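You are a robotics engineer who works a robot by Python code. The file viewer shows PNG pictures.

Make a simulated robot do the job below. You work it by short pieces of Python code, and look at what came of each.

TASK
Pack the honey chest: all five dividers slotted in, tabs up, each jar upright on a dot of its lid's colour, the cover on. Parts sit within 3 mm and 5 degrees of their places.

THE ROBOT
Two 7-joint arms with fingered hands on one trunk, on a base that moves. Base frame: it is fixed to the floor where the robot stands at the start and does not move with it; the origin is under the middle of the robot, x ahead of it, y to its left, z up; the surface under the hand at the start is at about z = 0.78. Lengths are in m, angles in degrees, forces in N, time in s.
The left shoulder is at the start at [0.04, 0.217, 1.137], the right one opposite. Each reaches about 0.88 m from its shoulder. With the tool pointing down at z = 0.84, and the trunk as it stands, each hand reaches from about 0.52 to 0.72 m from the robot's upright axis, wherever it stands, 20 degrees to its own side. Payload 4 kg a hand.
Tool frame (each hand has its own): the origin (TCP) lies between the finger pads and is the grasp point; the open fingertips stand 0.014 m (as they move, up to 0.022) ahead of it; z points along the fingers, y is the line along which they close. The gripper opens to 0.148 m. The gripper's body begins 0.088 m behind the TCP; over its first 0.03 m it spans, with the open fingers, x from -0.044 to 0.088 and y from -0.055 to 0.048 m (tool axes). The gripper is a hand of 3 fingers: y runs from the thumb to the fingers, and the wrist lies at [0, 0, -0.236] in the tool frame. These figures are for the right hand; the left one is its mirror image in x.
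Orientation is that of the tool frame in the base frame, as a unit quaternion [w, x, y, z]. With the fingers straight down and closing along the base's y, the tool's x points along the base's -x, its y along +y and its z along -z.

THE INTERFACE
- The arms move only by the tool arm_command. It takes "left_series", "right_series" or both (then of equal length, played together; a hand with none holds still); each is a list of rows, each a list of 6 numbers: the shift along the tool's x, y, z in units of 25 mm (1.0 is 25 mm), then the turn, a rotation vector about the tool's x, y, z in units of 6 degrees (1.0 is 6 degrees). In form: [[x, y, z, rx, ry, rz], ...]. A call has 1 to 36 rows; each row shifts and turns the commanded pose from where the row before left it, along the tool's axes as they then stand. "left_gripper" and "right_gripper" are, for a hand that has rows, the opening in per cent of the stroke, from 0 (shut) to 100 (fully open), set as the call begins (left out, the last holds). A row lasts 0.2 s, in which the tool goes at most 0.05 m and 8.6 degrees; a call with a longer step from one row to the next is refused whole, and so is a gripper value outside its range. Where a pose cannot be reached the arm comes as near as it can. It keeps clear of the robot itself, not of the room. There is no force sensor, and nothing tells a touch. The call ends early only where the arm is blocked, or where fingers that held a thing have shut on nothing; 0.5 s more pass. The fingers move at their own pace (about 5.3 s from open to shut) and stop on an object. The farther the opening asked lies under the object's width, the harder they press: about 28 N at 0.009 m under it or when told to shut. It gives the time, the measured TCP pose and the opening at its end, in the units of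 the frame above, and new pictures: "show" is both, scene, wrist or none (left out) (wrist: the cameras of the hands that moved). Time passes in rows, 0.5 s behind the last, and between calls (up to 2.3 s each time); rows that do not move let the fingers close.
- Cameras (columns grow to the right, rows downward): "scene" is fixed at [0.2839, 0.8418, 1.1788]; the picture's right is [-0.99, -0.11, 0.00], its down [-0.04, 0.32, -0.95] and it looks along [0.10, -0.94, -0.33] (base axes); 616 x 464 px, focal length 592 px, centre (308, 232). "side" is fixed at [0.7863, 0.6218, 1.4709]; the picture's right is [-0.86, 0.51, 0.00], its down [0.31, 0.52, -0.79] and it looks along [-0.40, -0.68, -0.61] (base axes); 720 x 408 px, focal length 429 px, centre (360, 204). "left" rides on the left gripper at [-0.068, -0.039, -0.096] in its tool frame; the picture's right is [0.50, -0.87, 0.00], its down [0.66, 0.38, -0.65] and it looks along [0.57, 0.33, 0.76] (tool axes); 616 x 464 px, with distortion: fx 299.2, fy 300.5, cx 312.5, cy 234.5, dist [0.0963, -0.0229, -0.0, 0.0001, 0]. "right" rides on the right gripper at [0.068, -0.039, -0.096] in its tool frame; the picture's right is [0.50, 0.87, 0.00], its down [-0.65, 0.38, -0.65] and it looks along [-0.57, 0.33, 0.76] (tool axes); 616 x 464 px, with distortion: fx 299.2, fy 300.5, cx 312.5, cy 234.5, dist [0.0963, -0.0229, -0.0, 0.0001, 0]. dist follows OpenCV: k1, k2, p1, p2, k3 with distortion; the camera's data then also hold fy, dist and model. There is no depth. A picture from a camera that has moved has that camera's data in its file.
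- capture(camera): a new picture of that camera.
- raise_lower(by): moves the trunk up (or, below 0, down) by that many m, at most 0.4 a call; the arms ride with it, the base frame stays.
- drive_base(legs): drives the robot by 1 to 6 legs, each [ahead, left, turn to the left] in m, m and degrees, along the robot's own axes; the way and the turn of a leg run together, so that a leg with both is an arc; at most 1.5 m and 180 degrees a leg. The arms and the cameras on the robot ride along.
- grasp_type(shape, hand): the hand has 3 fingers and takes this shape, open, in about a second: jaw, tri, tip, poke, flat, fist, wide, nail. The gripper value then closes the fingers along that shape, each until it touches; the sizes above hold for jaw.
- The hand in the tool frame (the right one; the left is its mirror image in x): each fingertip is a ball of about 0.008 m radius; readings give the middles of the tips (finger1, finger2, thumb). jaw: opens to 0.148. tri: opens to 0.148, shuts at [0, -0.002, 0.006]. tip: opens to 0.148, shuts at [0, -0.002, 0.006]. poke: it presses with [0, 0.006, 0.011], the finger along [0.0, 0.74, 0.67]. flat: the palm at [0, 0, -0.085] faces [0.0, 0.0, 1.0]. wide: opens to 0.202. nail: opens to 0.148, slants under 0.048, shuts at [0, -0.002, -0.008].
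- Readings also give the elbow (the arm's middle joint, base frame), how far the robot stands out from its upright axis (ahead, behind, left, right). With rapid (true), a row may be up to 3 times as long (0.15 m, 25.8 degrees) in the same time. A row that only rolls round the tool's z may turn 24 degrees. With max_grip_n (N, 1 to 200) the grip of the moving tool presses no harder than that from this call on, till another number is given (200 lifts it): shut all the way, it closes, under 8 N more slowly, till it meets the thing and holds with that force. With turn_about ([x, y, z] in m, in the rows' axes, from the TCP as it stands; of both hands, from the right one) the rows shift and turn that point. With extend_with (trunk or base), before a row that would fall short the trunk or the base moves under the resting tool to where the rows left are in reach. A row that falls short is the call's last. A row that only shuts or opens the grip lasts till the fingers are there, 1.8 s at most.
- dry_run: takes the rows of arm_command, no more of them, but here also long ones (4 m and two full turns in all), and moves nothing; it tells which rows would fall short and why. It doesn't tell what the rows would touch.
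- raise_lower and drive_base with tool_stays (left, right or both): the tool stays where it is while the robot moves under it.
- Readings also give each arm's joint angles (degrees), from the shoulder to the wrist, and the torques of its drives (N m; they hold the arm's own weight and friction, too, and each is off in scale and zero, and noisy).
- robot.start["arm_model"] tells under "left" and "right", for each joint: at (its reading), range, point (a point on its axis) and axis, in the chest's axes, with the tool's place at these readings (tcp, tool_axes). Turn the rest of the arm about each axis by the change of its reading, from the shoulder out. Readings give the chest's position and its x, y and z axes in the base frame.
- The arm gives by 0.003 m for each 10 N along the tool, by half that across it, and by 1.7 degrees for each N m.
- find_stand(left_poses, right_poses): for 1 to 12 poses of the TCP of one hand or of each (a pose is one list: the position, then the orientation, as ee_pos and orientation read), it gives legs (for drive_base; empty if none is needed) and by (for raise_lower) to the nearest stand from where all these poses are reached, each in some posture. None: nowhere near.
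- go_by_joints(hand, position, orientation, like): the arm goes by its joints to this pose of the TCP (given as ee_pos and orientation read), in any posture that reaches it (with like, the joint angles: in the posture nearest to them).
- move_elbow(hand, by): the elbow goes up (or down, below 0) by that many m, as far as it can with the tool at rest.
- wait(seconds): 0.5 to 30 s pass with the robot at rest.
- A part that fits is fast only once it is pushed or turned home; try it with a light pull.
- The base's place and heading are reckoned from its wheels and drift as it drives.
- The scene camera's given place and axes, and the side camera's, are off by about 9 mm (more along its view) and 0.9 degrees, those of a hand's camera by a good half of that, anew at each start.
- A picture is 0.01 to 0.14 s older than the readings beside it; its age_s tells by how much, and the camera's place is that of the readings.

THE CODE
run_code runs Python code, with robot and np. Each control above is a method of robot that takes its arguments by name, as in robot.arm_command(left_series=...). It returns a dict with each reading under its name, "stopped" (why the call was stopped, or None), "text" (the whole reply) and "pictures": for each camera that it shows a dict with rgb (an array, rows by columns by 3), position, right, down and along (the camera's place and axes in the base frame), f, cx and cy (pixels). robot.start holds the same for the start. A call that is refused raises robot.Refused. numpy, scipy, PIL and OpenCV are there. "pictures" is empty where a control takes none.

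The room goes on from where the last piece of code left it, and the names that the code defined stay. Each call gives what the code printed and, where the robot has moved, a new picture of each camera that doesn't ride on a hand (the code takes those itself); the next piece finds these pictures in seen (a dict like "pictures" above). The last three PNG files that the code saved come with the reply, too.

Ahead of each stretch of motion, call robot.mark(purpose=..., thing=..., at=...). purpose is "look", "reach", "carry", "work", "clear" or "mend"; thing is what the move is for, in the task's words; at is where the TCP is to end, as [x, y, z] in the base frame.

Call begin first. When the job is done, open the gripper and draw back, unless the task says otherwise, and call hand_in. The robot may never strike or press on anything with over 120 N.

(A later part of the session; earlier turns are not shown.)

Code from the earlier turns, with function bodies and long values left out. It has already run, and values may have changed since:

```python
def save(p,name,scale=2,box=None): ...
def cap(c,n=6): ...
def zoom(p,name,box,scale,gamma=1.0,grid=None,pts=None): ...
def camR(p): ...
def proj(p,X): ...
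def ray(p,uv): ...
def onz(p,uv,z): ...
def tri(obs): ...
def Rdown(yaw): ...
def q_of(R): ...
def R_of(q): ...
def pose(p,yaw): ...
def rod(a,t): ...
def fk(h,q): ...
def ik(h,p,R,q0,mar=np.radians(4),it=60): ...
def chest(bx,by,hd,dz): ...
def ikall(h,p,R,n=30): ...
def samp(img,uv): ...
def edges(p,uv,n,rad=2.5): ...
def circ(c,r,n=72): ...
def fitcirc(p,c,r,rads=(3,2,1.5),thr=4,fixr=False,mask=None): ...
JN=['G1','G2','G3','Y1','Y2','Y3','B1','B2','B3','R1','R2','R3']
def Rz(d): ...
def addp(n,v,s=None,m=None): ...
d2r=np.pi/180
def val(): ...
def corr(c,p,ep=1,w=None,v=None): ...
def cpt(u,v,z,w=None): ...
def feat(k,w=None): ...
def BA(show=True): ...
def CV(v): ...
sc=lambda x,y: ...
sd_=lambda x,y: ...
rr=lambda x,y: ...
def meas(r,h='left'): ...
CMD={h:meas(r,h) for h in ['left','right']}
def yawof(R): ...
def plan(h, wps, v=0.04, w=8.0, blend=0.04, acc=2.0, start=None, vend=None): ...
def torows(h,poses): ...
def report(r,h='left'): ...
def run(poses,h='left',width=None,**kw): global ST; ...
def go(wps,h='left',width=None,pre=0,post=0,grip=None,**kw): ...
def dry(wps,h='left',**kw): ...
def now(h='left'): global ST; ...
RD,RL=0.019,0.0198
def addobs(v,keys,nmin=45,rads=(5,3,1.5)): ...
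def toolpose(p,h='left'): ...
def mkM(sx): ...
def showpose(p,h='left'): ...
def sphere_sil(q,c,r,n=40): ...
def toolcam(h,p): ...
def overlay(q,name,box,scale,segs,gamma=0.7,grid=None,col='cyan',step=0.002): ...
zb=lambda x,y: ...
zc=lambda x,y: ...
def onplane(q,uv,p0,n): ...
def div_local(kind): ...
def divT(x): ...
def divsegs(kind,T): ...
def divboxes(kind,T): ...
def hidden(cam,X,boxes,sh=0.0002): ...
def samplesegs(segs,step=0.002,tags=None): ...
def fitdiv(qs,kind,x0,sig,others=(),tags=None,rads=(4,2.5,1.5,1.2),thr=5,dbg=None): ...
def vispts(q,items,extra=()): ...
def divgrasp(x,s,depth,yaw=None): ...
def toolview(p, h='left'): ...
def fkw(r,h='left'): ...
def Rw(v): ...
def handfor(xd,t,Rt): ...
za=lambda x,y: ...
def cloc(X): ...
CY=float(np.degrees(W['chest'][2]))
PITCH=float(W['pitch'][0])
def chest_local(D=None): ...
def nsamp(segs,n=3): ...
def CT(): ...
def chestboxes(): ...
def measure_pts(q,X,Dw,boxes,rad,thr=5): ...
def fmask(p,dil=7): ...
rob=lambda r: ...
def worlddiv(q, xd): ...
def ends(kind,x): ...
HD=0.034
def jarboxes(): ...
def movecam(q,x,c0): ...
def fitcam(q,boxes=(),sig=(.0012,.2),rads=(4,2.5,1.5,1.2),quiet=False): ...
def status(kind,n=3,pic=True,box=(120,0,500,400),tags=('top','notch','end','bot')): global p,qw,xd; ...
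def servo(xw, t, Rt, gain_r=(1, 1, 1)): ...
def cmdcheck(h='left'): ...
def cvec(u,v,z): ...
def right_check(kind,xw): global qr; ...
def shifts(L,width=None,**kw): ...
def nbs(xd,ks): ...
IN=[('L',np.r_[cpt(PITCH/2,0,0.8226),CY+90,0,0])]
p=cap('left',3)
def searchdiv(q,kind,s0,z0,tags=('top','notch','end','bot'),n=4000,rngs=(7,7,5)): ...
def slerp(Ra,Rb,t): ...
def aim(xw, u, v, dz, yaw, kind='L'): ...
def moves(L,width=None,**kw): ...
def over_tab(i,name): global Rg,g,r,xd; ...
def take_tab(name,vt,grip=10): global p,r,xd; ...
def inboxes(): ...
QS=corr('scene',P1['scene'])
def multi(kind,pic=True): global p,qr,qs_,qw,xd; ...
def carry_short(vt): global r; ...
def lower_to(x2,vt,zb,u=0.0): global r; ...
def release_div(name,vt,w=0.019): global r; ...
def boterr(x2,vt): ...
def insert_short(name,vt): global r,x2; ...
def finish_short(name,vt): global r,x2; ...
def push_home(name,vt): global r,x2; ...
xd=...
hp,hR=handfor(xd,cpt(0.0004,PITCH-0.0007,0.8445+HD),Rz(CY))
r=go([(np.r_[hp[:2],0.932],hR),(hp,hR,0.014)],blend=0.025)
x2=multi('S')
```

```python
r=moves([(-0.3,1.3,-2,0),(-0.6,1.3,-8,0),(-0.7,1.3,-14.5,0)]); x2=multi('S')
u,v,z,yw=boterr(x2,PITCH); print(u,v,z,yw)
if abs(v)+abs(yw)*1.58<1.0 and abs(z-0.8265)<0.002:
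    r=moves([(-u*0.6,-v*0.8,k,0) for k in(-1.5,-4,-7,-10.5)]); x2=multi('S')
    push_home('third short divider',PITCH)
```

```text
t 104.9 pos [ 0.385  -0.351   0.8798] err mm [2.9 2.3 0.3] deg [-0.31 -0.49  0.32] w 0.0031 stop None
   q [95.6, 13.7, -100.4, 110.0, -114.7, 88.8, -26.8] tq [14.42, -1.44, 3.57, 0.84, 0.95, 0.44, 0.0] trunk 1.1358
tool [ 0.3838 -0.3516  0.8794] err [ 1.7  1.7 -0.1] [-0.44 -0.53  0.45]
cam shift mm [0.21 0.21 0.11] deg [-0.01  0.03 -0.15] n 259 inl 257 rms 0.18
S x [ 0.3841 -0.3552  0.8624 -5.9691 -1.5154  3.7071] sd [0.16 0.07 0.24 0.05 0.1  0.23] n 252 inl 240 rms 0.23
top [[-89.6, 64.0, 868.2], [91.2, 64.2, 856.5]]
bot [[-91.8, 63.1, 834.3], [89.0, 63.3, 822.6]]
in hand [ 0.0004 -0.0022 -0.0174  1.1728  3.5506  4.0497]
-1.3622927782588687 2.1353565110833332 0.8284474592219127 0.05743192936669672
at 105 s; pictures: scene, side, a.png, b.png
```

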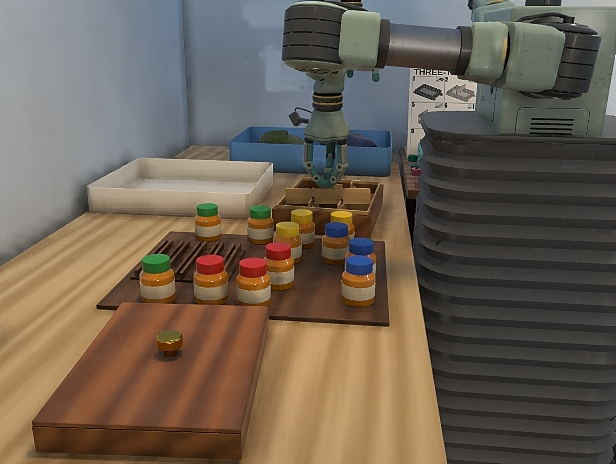

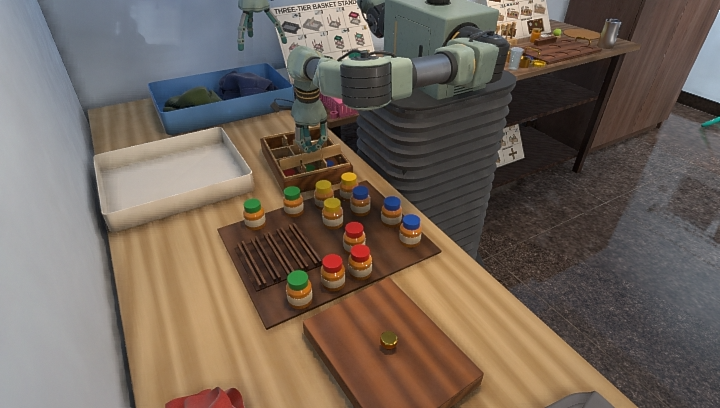

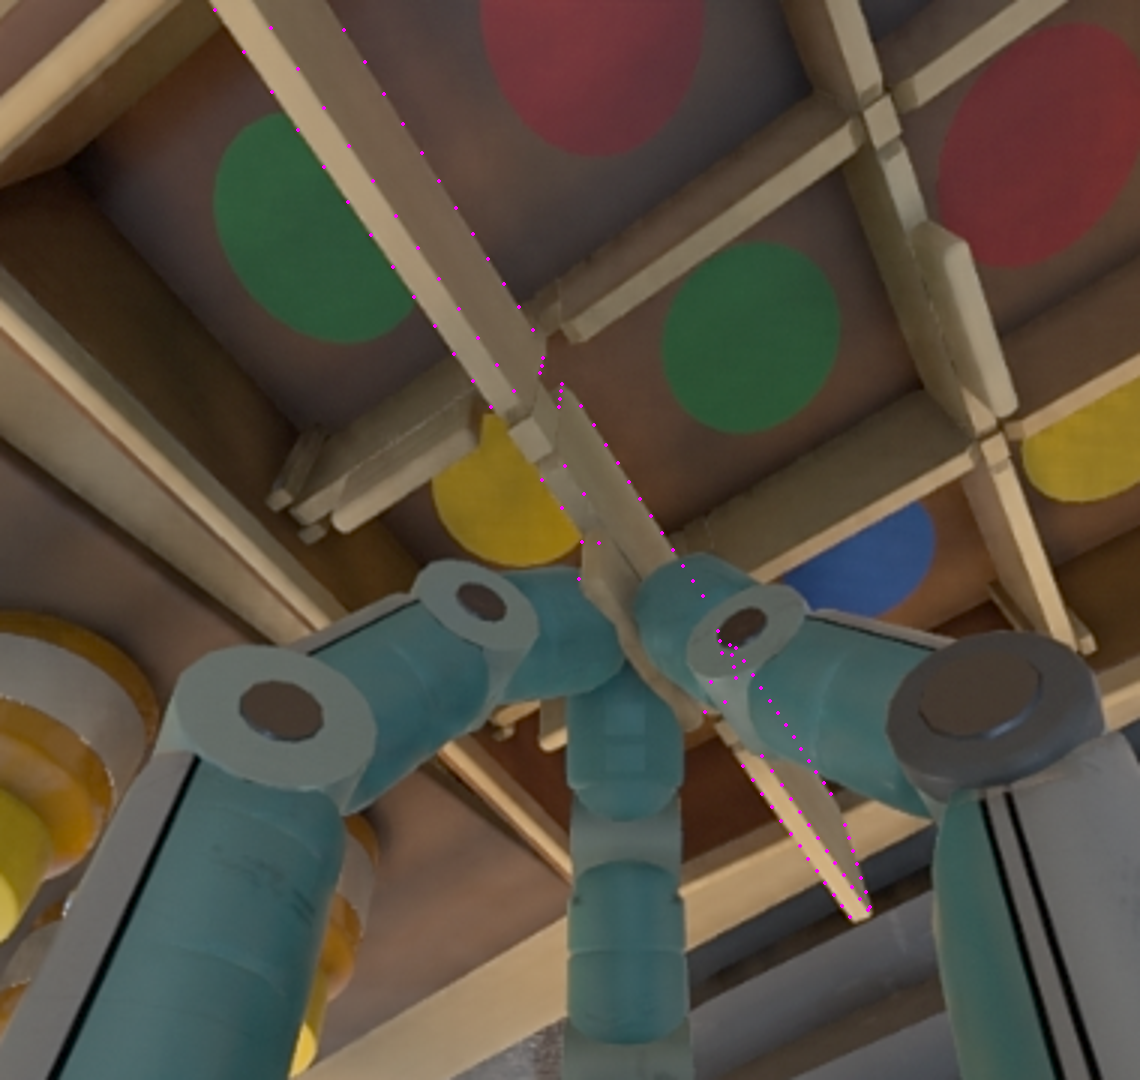

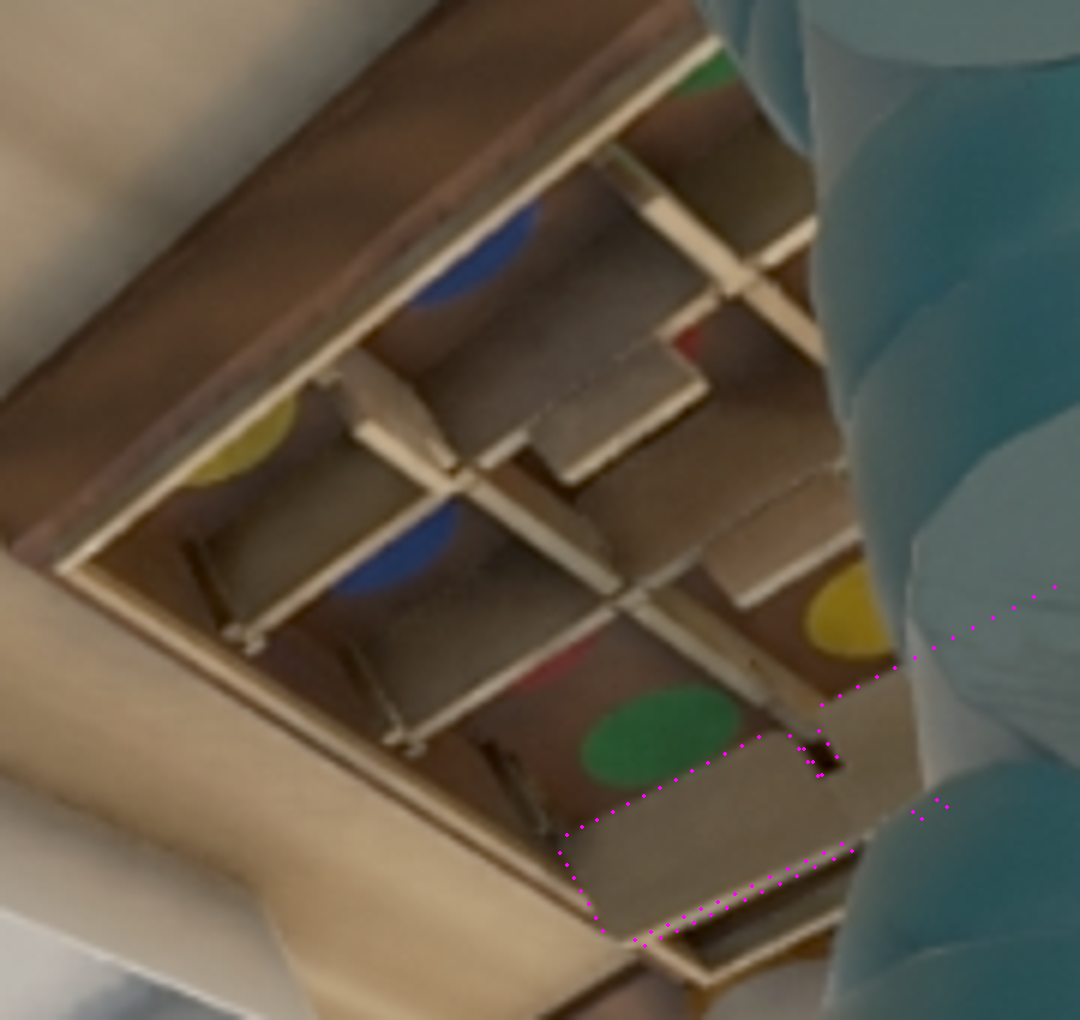

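```python
robot.mark(purpose='mend',thing='third short divider',at=(CMD['left'][0]+cvec(1.2,-1.6,6)).tolist())
r=moves([(0.4,-0.3,3.5,0),(1.2,-1.6,6,0)]); x2=multi('S'); print(boterr(x2,PITCH))
```

```text
t 105.8 pos [ 0.3829 -0.3548  0.8837] err mm [-0.2  0.2 -1.8] deg [-0.29 -0.15  0.19] w 0.0027 stop None
   q [95.9, 13.3, -100.1, 109.5, -114.0, 89.1, -27.3] tq [17.33, -1.19, 5.49, -1.42, -0.09, -0.1, 0.0] trunk 1.1362
tool [ 0.3846 -0.3539  0.883 ] err [ 1.5  1.1 -2.5] [-0.3  -0.31  0.24]
cam shift mm [-1.77  0.33  0.01] deg [-0.02  0.01 -0.09] n 268 inl 264 rms 0.19
S x [ 0.3831 -0.3572  0.8657 -6.9864 -0.9159  1.907 ] sd [0.15 0.07 0.23 0.05 0.09 0.21] n 256 inl 250 rms 0.20
top [[-90.5, 63.5, 868.7], [90.6, 60.5, 862.6]]
bot [[-91.6, 63.0, 834.7], [89.4, 59.9, 828.7]]
in hand [ 0.0007 -0.002  -0.0176  0.1336  4.0306  2.1217]
(np.float64(-1.101155134577644), np.float64(0.41639769149772604), np.float64(0.8316768076143752), np.float64(-0.9598502597956271))
at 106 s; pictures: scene, side, a.png, b.png
```

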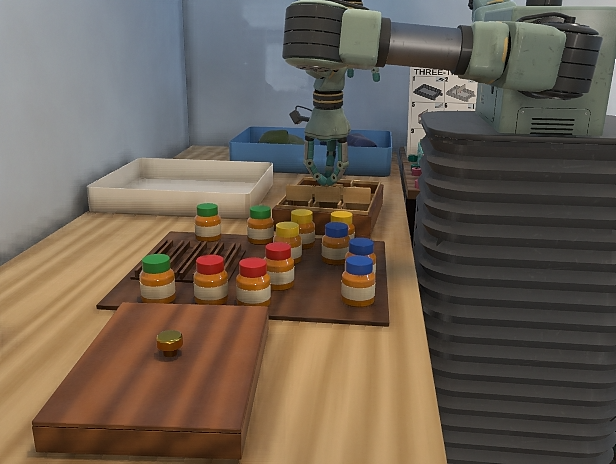

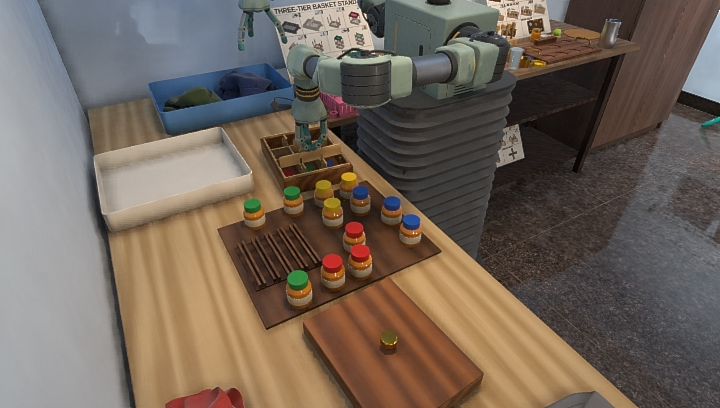

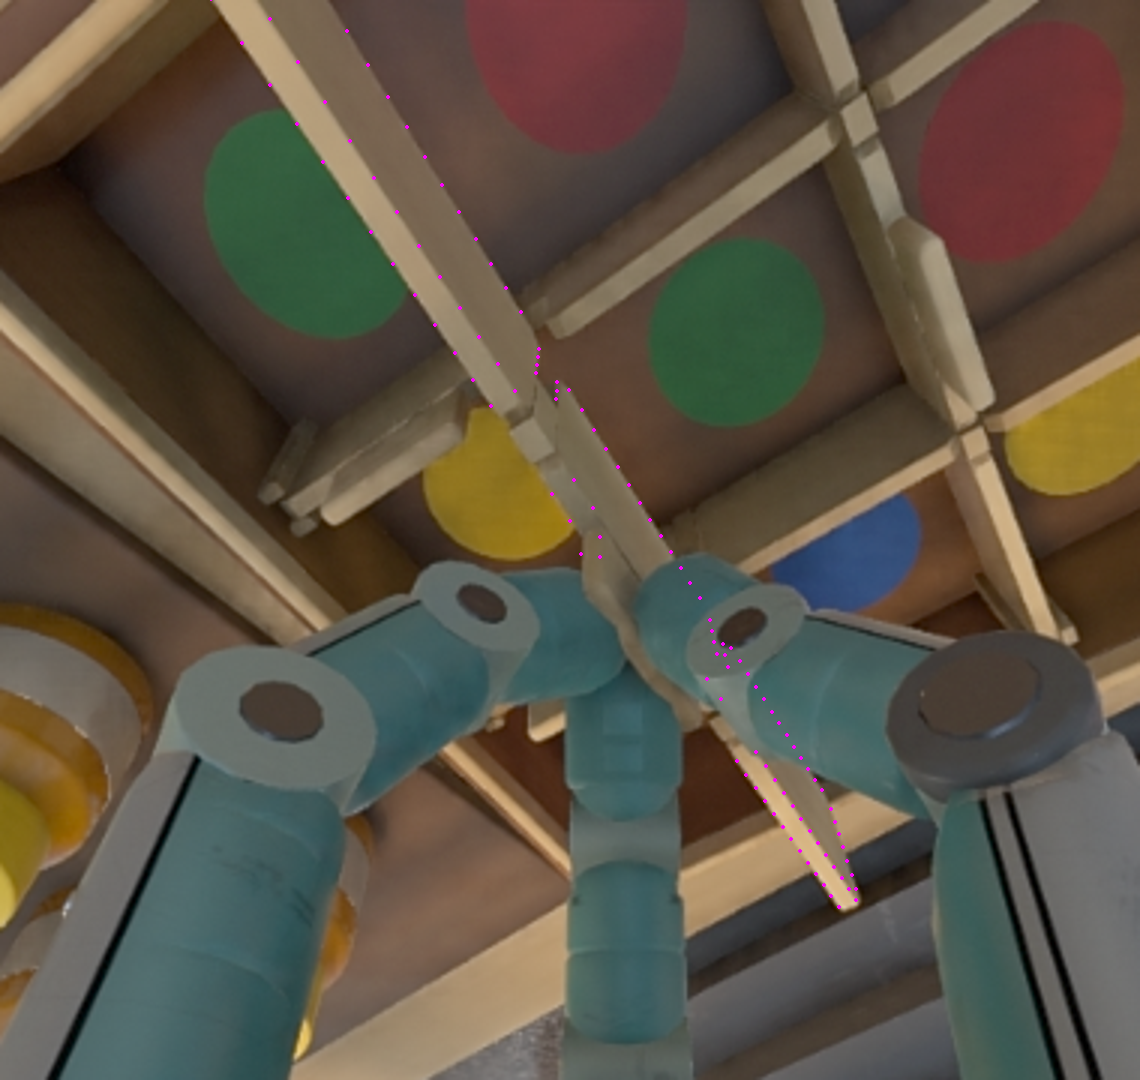

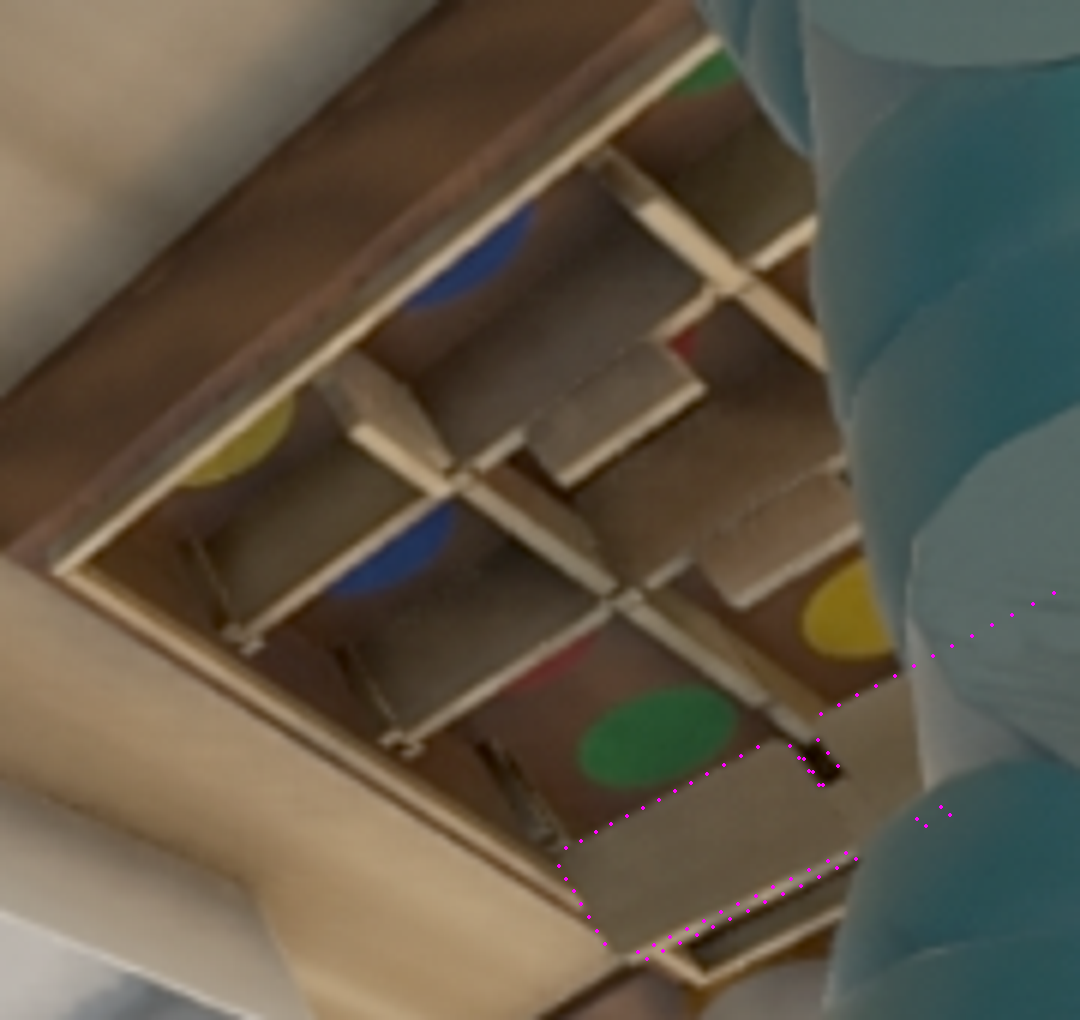

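```python
r=moves([(1.0,-0.1,1.2,0),(1.6,-0.3,0.5,0)]); x2=multi('S'); print(boterr(x2,PITCH))
```

```text
t 106.7 pos [ 0.385  -0.3545  0.8844] err mm [ 0.3  1.  -1.6] deg [-0.3  -0.26  0.2 ] w 0.0016 stop None
   q [96.0, 13.3, -100.1, 109.3, -113.8, 89.2, -27.6] tq [16.71, -0.66, 4.94, -1.61, -0.35, -0.13, -0.07] trunk 1.1362
tool [ 0.3855 -0.3543  0.8839] err [ 0.9  1.2 -2.1] [-0.31 -0.4   0.24]
cam shift mm [-1.35  0.57  0.2 ] deg [-0.04  0.08 -0.11] n 272 inl 269 rms 0.19
S x [ 0.3845 -0.3564  0.8664 -6.2223 -0.1103  0.7672] sd [0.16 0.07 0.23 0.05 0.09 0.21] n 258 inl 251 rms 0.21
top [[-89.2, 63.2, 867.6], [91.9, 62.6, 865.2]]
bot [[-89.7, 63.1, 833.6], [91.5, 62.5, 831.2]]
in hand [ 0.0006 -0.0011 -0.0179  0.8043  4.8608  0.946 ]
(np.float64(0.9036790454780256), np.float64(1.8082865916876634), np.float64(0.8324102065950428), np.float64(-0.19570563434926758))
at 107 s; pictures: scene, side, a.png, b.png
```

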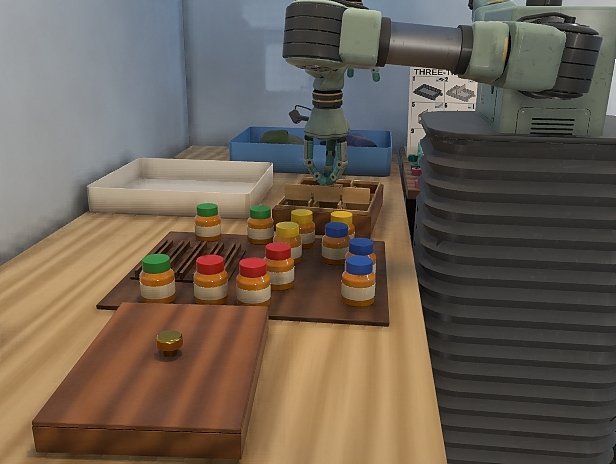

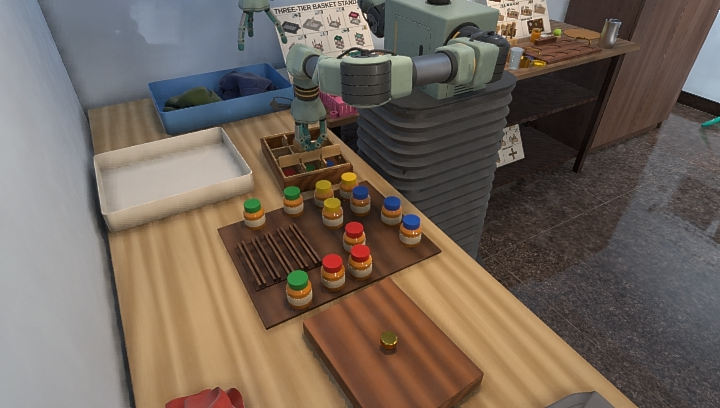

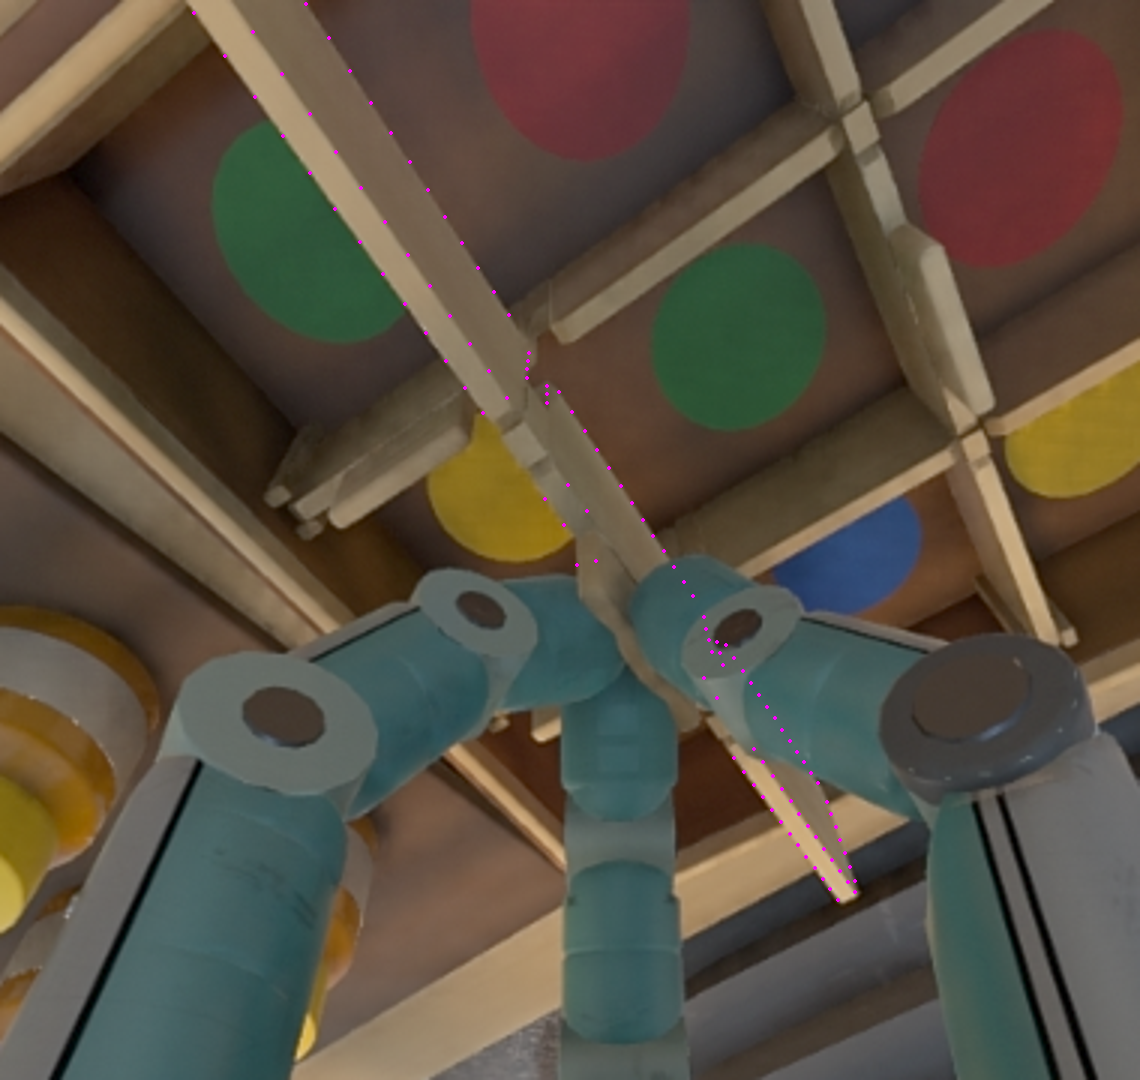

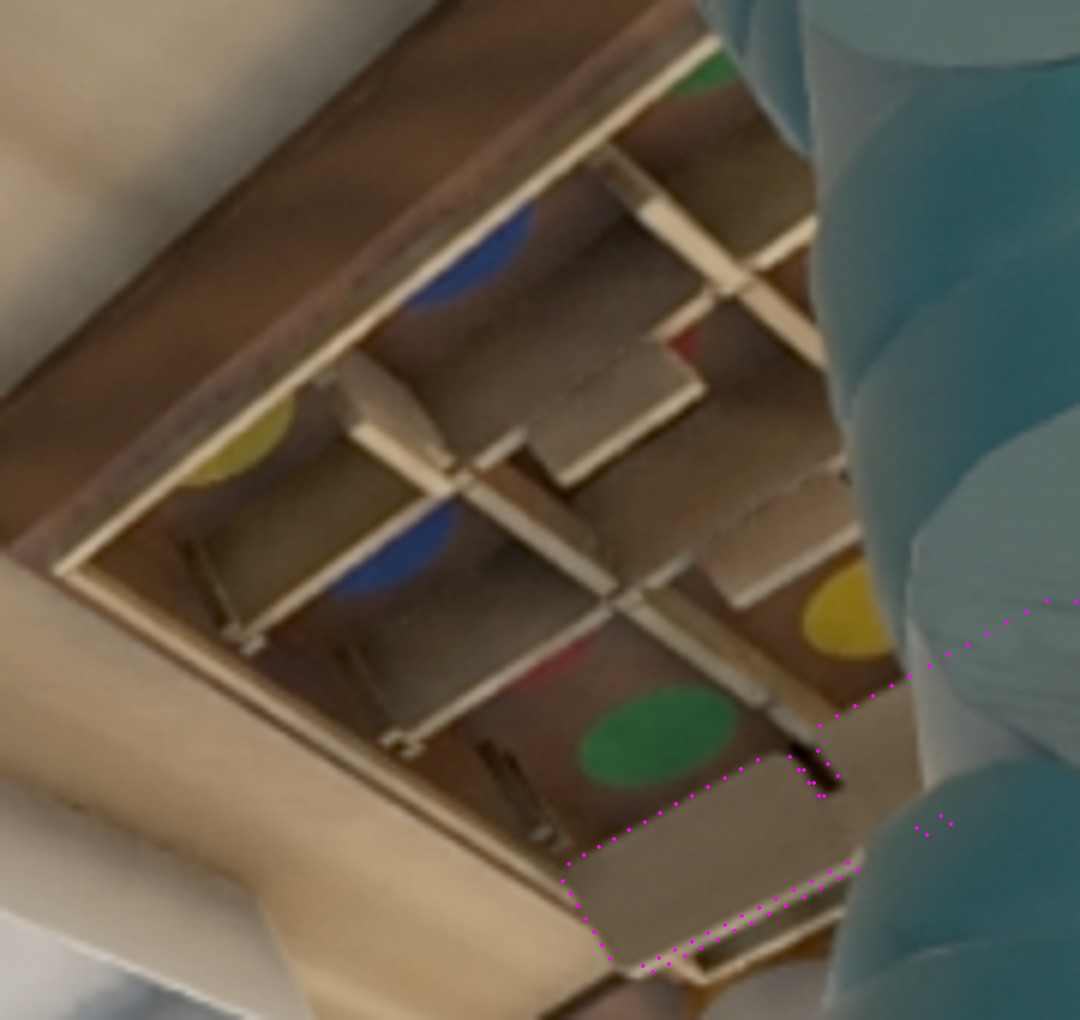

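```python
robot.mark(purpose='carry',thing='third short divider',at=(CMD['left'][0]+cvec(-0.6,-1.8,-44)).tolist())
r=moves([(-0.6,-1.6,-2.5,0.05),(-0.6,-1.7,-6,0.05)]); x2=multi('S')
u,v,z,yw=boterr(x2,PITCH); print(u,v,z,yw)
if abs(v)+abs(yw)*1.58<1.0 and abs(z-0.8265)<0.002:
    r=moves([(-u*0.6,-v*0.8,k,0) for k in(-1.5,-4,-7,-10.5)]); x2=multi('S')
    push_home('third short divider',PITCH)
```

```text
t 107.8 pos [ 0.3845 -0.3562  0.8787] err mm [ 0.6  0.9 -1.3] deg [-0.3  -0.26  0.15] w 0.0017 stop None
   q [95.4, 13.0, -100.5, 109.2, -114.5, 88.8, -27.1] tq [17.19, -0.88, 4.98, -1.73, -0.36, -0.16, 0.02] trunk 1.1362
tool [ 0.384  -0.3558  0.8787] err [ 0.1  1.4 -1.3] [-0.38 -0.34  0.25]
cam shift mm [-0.85  0.33 -0.56] deg [ 0.03 -0.   -0.15] n 268 inl 261 rms 0.20
S x [ 0.3836 -0.3581  0.8605 -6.4995 -0.1786  0.2254] sd [0.15 0.07 0.22 0.05 0.09 0.2 ] n 257 inl 250 rms 0.19
top [[-89.9, 61.8, 860.9], [91.3, 60.3, 860.1]]
bot [[-90.1, 61.7, 826.9], [91.1, 60.2, 826.1]]
in hand [ 0.0007 -0.0011 -0.0178  0.4705  4.786   0.4578]
0.5384791692034953 -0.07021815158372163 0.8265039543598407 -0.4729609620737891
t 108.9 pos [ 0.3827 -0.3545  0.8693] err mm [-0.9  2.5 -0.2] deg [-0.29 -0.15  0.14] w 0.0016 stop None
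   q [94.4, 13.0, -101.1, 109.4, -115.4, 88.1, -26.4] tq [17.01, -1.05, 5.59, -0.71, -0.34, -0.07, 0.06] trunk 1.1362
tool [ 0.3833 -0.3567  0.8685] err [-0.3  0.3 -1.1] [-0.38 -0.33  0.19]
cam shift mm [-1.13  1.91  0.39] deg [ 0.03 -0.01 -0.06] n 261 inl 245 rms 0.21
S x [ 0.3828 -0.3578  0.8514 -6.267  -0.3215  0.3913] sd [0.16 0.07 0.21 0.05 0.09 0.2 ] n 261 inl 252 rms 0.22
top [[-90.7, 61.7, 852.0], [90.4, 61.0, 850.7]]
bot [[-91.0, 61.5, 818.0], [90.2, 60.8, 816.7]]
in hand [ 0.0009 -0.0014 -0.0177  0.6837  4.6522  0.5952]
-> -0.3918381707558885 0.11514412833254356 0.81735159662571 -0.24040172056465448
t 110.7 pos [ 0.3822 -0.3574  0.8419] err mm [-0.6 -0.3  2.5] deg [-0.19 -0.27  0.15] w 0.0017 stop None
   q [91.5, 12.3, -103.1, 108.5, -118.2, 86.1, -25.2] tq [14.4, -1.39, 4.87, -0.58, -0.19, -0.6, 0.05] trunk 1.1363
tool [ 0.382  -0.3571  0.8404] err [-0.8 -0.   1. ] [-0.34 -0.48  0.19]
cam shift mm [-0.07  1.   -0.38] deg [ 0.04  0.06 -0.04] n 234 inl 233 rms 0.24
S x [ 0.3824 -0.3587  0.8225 -5.9524  0.6597  0.2114] sd [0.27 0.15 0.46 0.12 0.1  0.46] n 219 inl 217 rms 0.21
top [[-91.0, 60.3, 822.8], [90.1, 60.5, 822.1]]
bot [[-91.2, 60.7, 788.8], [90.0, 60.9, 788.1]]
in hand [ 0.0007 -0.001  -0.0177  0.9768  5.5802  0.4663]
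at 111 s; pictures: scene, side, a.png, b.png
```

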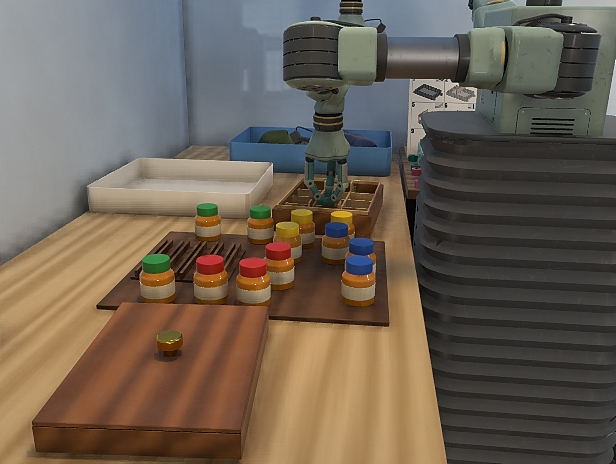

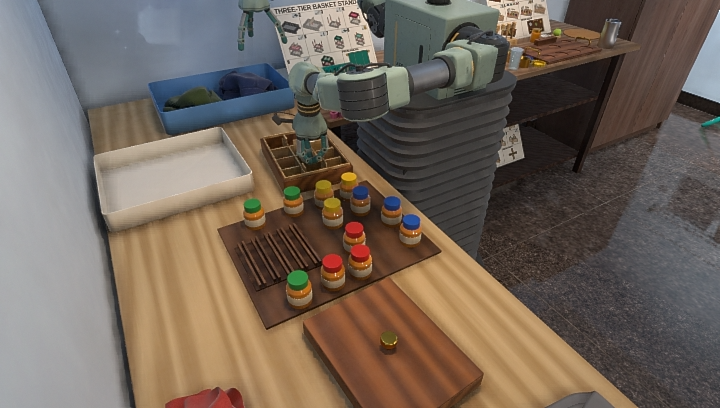

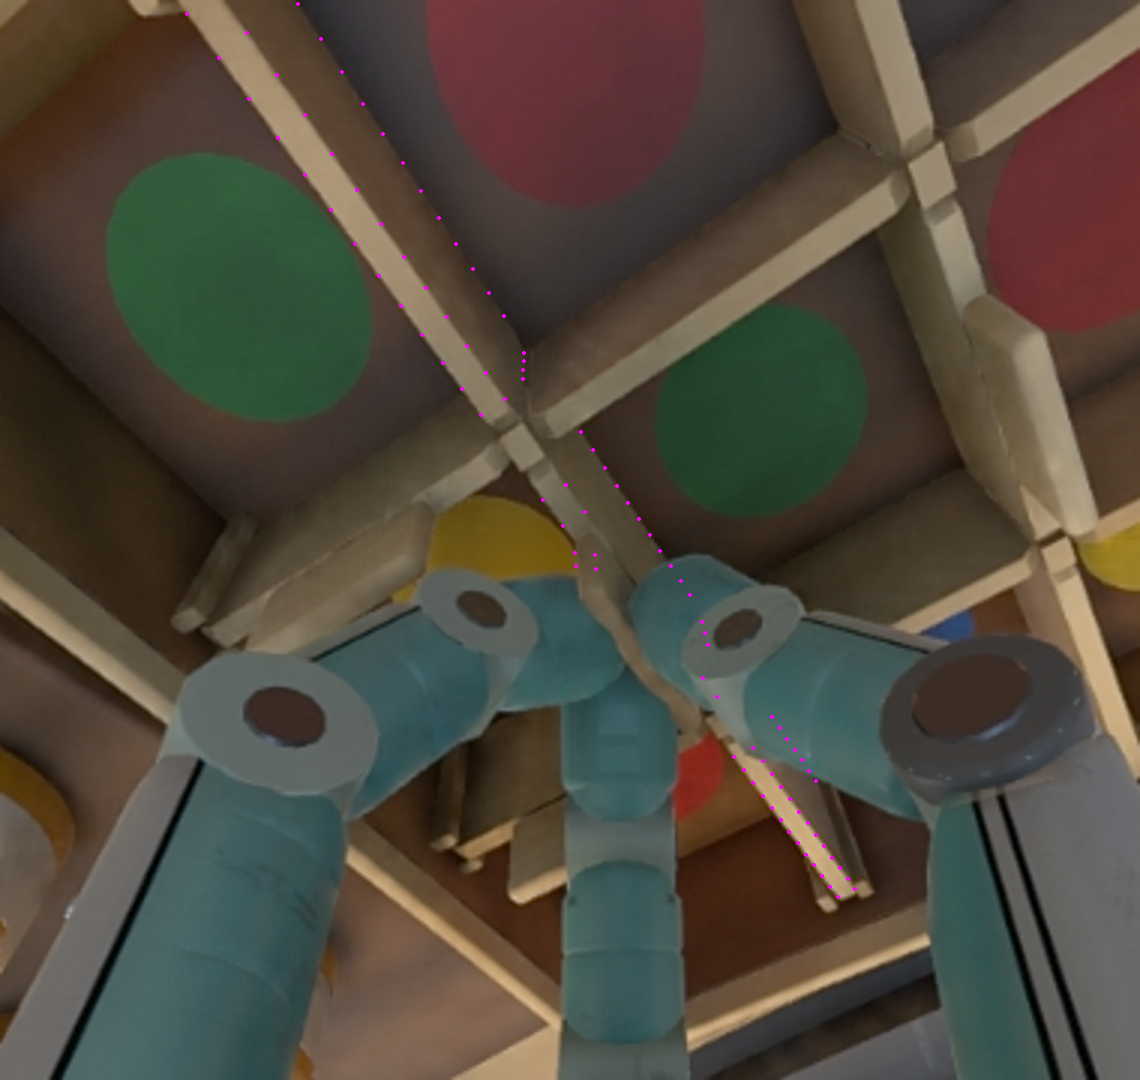

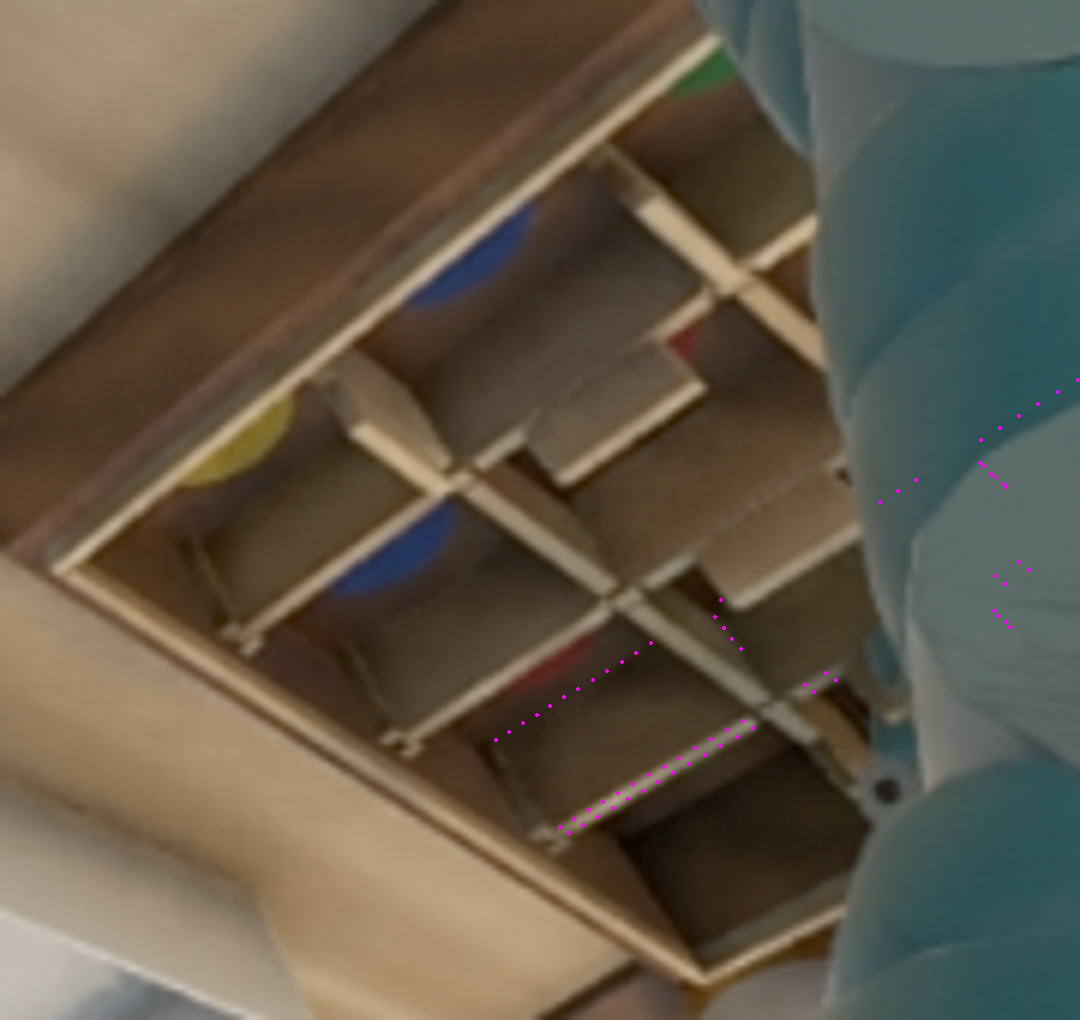

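```python
W=val(); JP={j:feat(j) for j in JN}; ZL=float(W['zlid'][0]); print(JP)
c0,R0=CMD['left']
robot.mark(purpose='clear',thing='third short divider',at=(c0+[0,0,0.03]).tolist())
r=run([(c0+[0,0,z],R0) for z in(.0005,.001,.002,.007,.017,.028)],width=0.016)
IN.append(('S',np.r_[cpt(0,PITCH,0.8226),CY,0,0]))
RJ=Rdown(CY+45); WOPEN=0.054; BIAS=np.array([-0.0007,0.0010,-0.001])
COL={'G':'green','Y':'yellow','B':'blue','R':'red'}
def reach_jar(j):
    global r
    c0,R0=CMD['left']; g=np.r_[JP[j][:2],ZL-0.0005]-BIAS
    robot.mark(purpose='reach',thing=COL[j[0]]+' jar',at=(g+BIAS).tolist())
    r=go([(np.r_[c0[:2],0.902],slerp(R0,RJ,0.15),0.02),(np.r_[g[:2],0.902],RJ,0.042),(g,RJ,0.013)],blend=[0.024,0.022],width=WOPEN)
reach_jar('Y1')
p=cap('left',3); showpose(p); q=toolview(p)
f=fitcirc(q,[0,0,0.0005],RL,rads=(8,4,2,1.5)); print(f)
zoom(q,'a.png',(150,50,470,330),4,0.7,None,proj(q,circ(f['c'],f['r'])))
zoom(QS,'b.png',(335,250,385,315),16,0.8,5,np.concatenate([proj(QS,circ(np.r_[JP['B3'][:2],z],rr_,36)) for z,rr_ in[(ZL,RL),(ZL-.016,RL),(0.7865,.023),(0.80,.025)]]))
```

```text
{'G1': array([ 0.6026, -0.2147,  0.8546]), 'G2': array([ 0.4994, -0.2151,  0.8546]), 'G3': array([0.6037, 0.0617, 0.8546]), 'Y1': array([ 0.4187, -0.2016,  0.8546]), 'Y2': array([ 0.3445, -0.2015,  0.8546]), 'Y3': array([ 0.4344, -0.1222,  0.8546]), 'B1': array([ 0.3494, -0.1331,  0.8546]), 'B2': array([ 0.3051, -0.0559,  0.8546]), 'B3': array([0.3061, 0.0256, 0.8546]), 'R1': array([ 0.4336, -0.0149,  0.8546]), 'R2': array([0.4596, 0.0563, 0.8546]), 'R3': array([0.5243, 0.0544, 0.8546])}
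t 113.3 pos [ 0.3815 -0.3565  0.8671] err mm [-1.3  0.6 -0.3] deg [-0.31 -0.38  0.15] w 0.0165 stop None
   q [94.3, 12.8, -101.3, 109.5, -115.6, 87.8, -26.0] tq [18.23, -0.33, 6.21, -1.49, -0.14, 0.01, 0.0] trunk 1.1362
t 116.0 pos [ 0.4181 -0.2017  0.855 ] err mm [-1.3  0.9 -0.1] deg [-0.1  -0.4   0.18] w 0.0543 stop None
   q [93.5, 33.1, -103.4, 113.7, -120.5, 93.4, 2.0] tq [16.38, -1.39, 5.47, -1.29, -0.37, -0.16, 0.09] trunk 1.1344
tool [ 0.4203 -0.2017  0.8529] err [ 0.8  0.8 -2.2] [ 0.03 -0.45  0.31]
{'c': array([-0.0006,  0.0004,  0.0005]), 'r': np.float64(0.020042293656801123), 'uv': array([309.7575, 227.0431]), 'n': 54, 'rms': 0.19950304508035493}
at 116 s; pictures: scene, side, a.png, b.png
```

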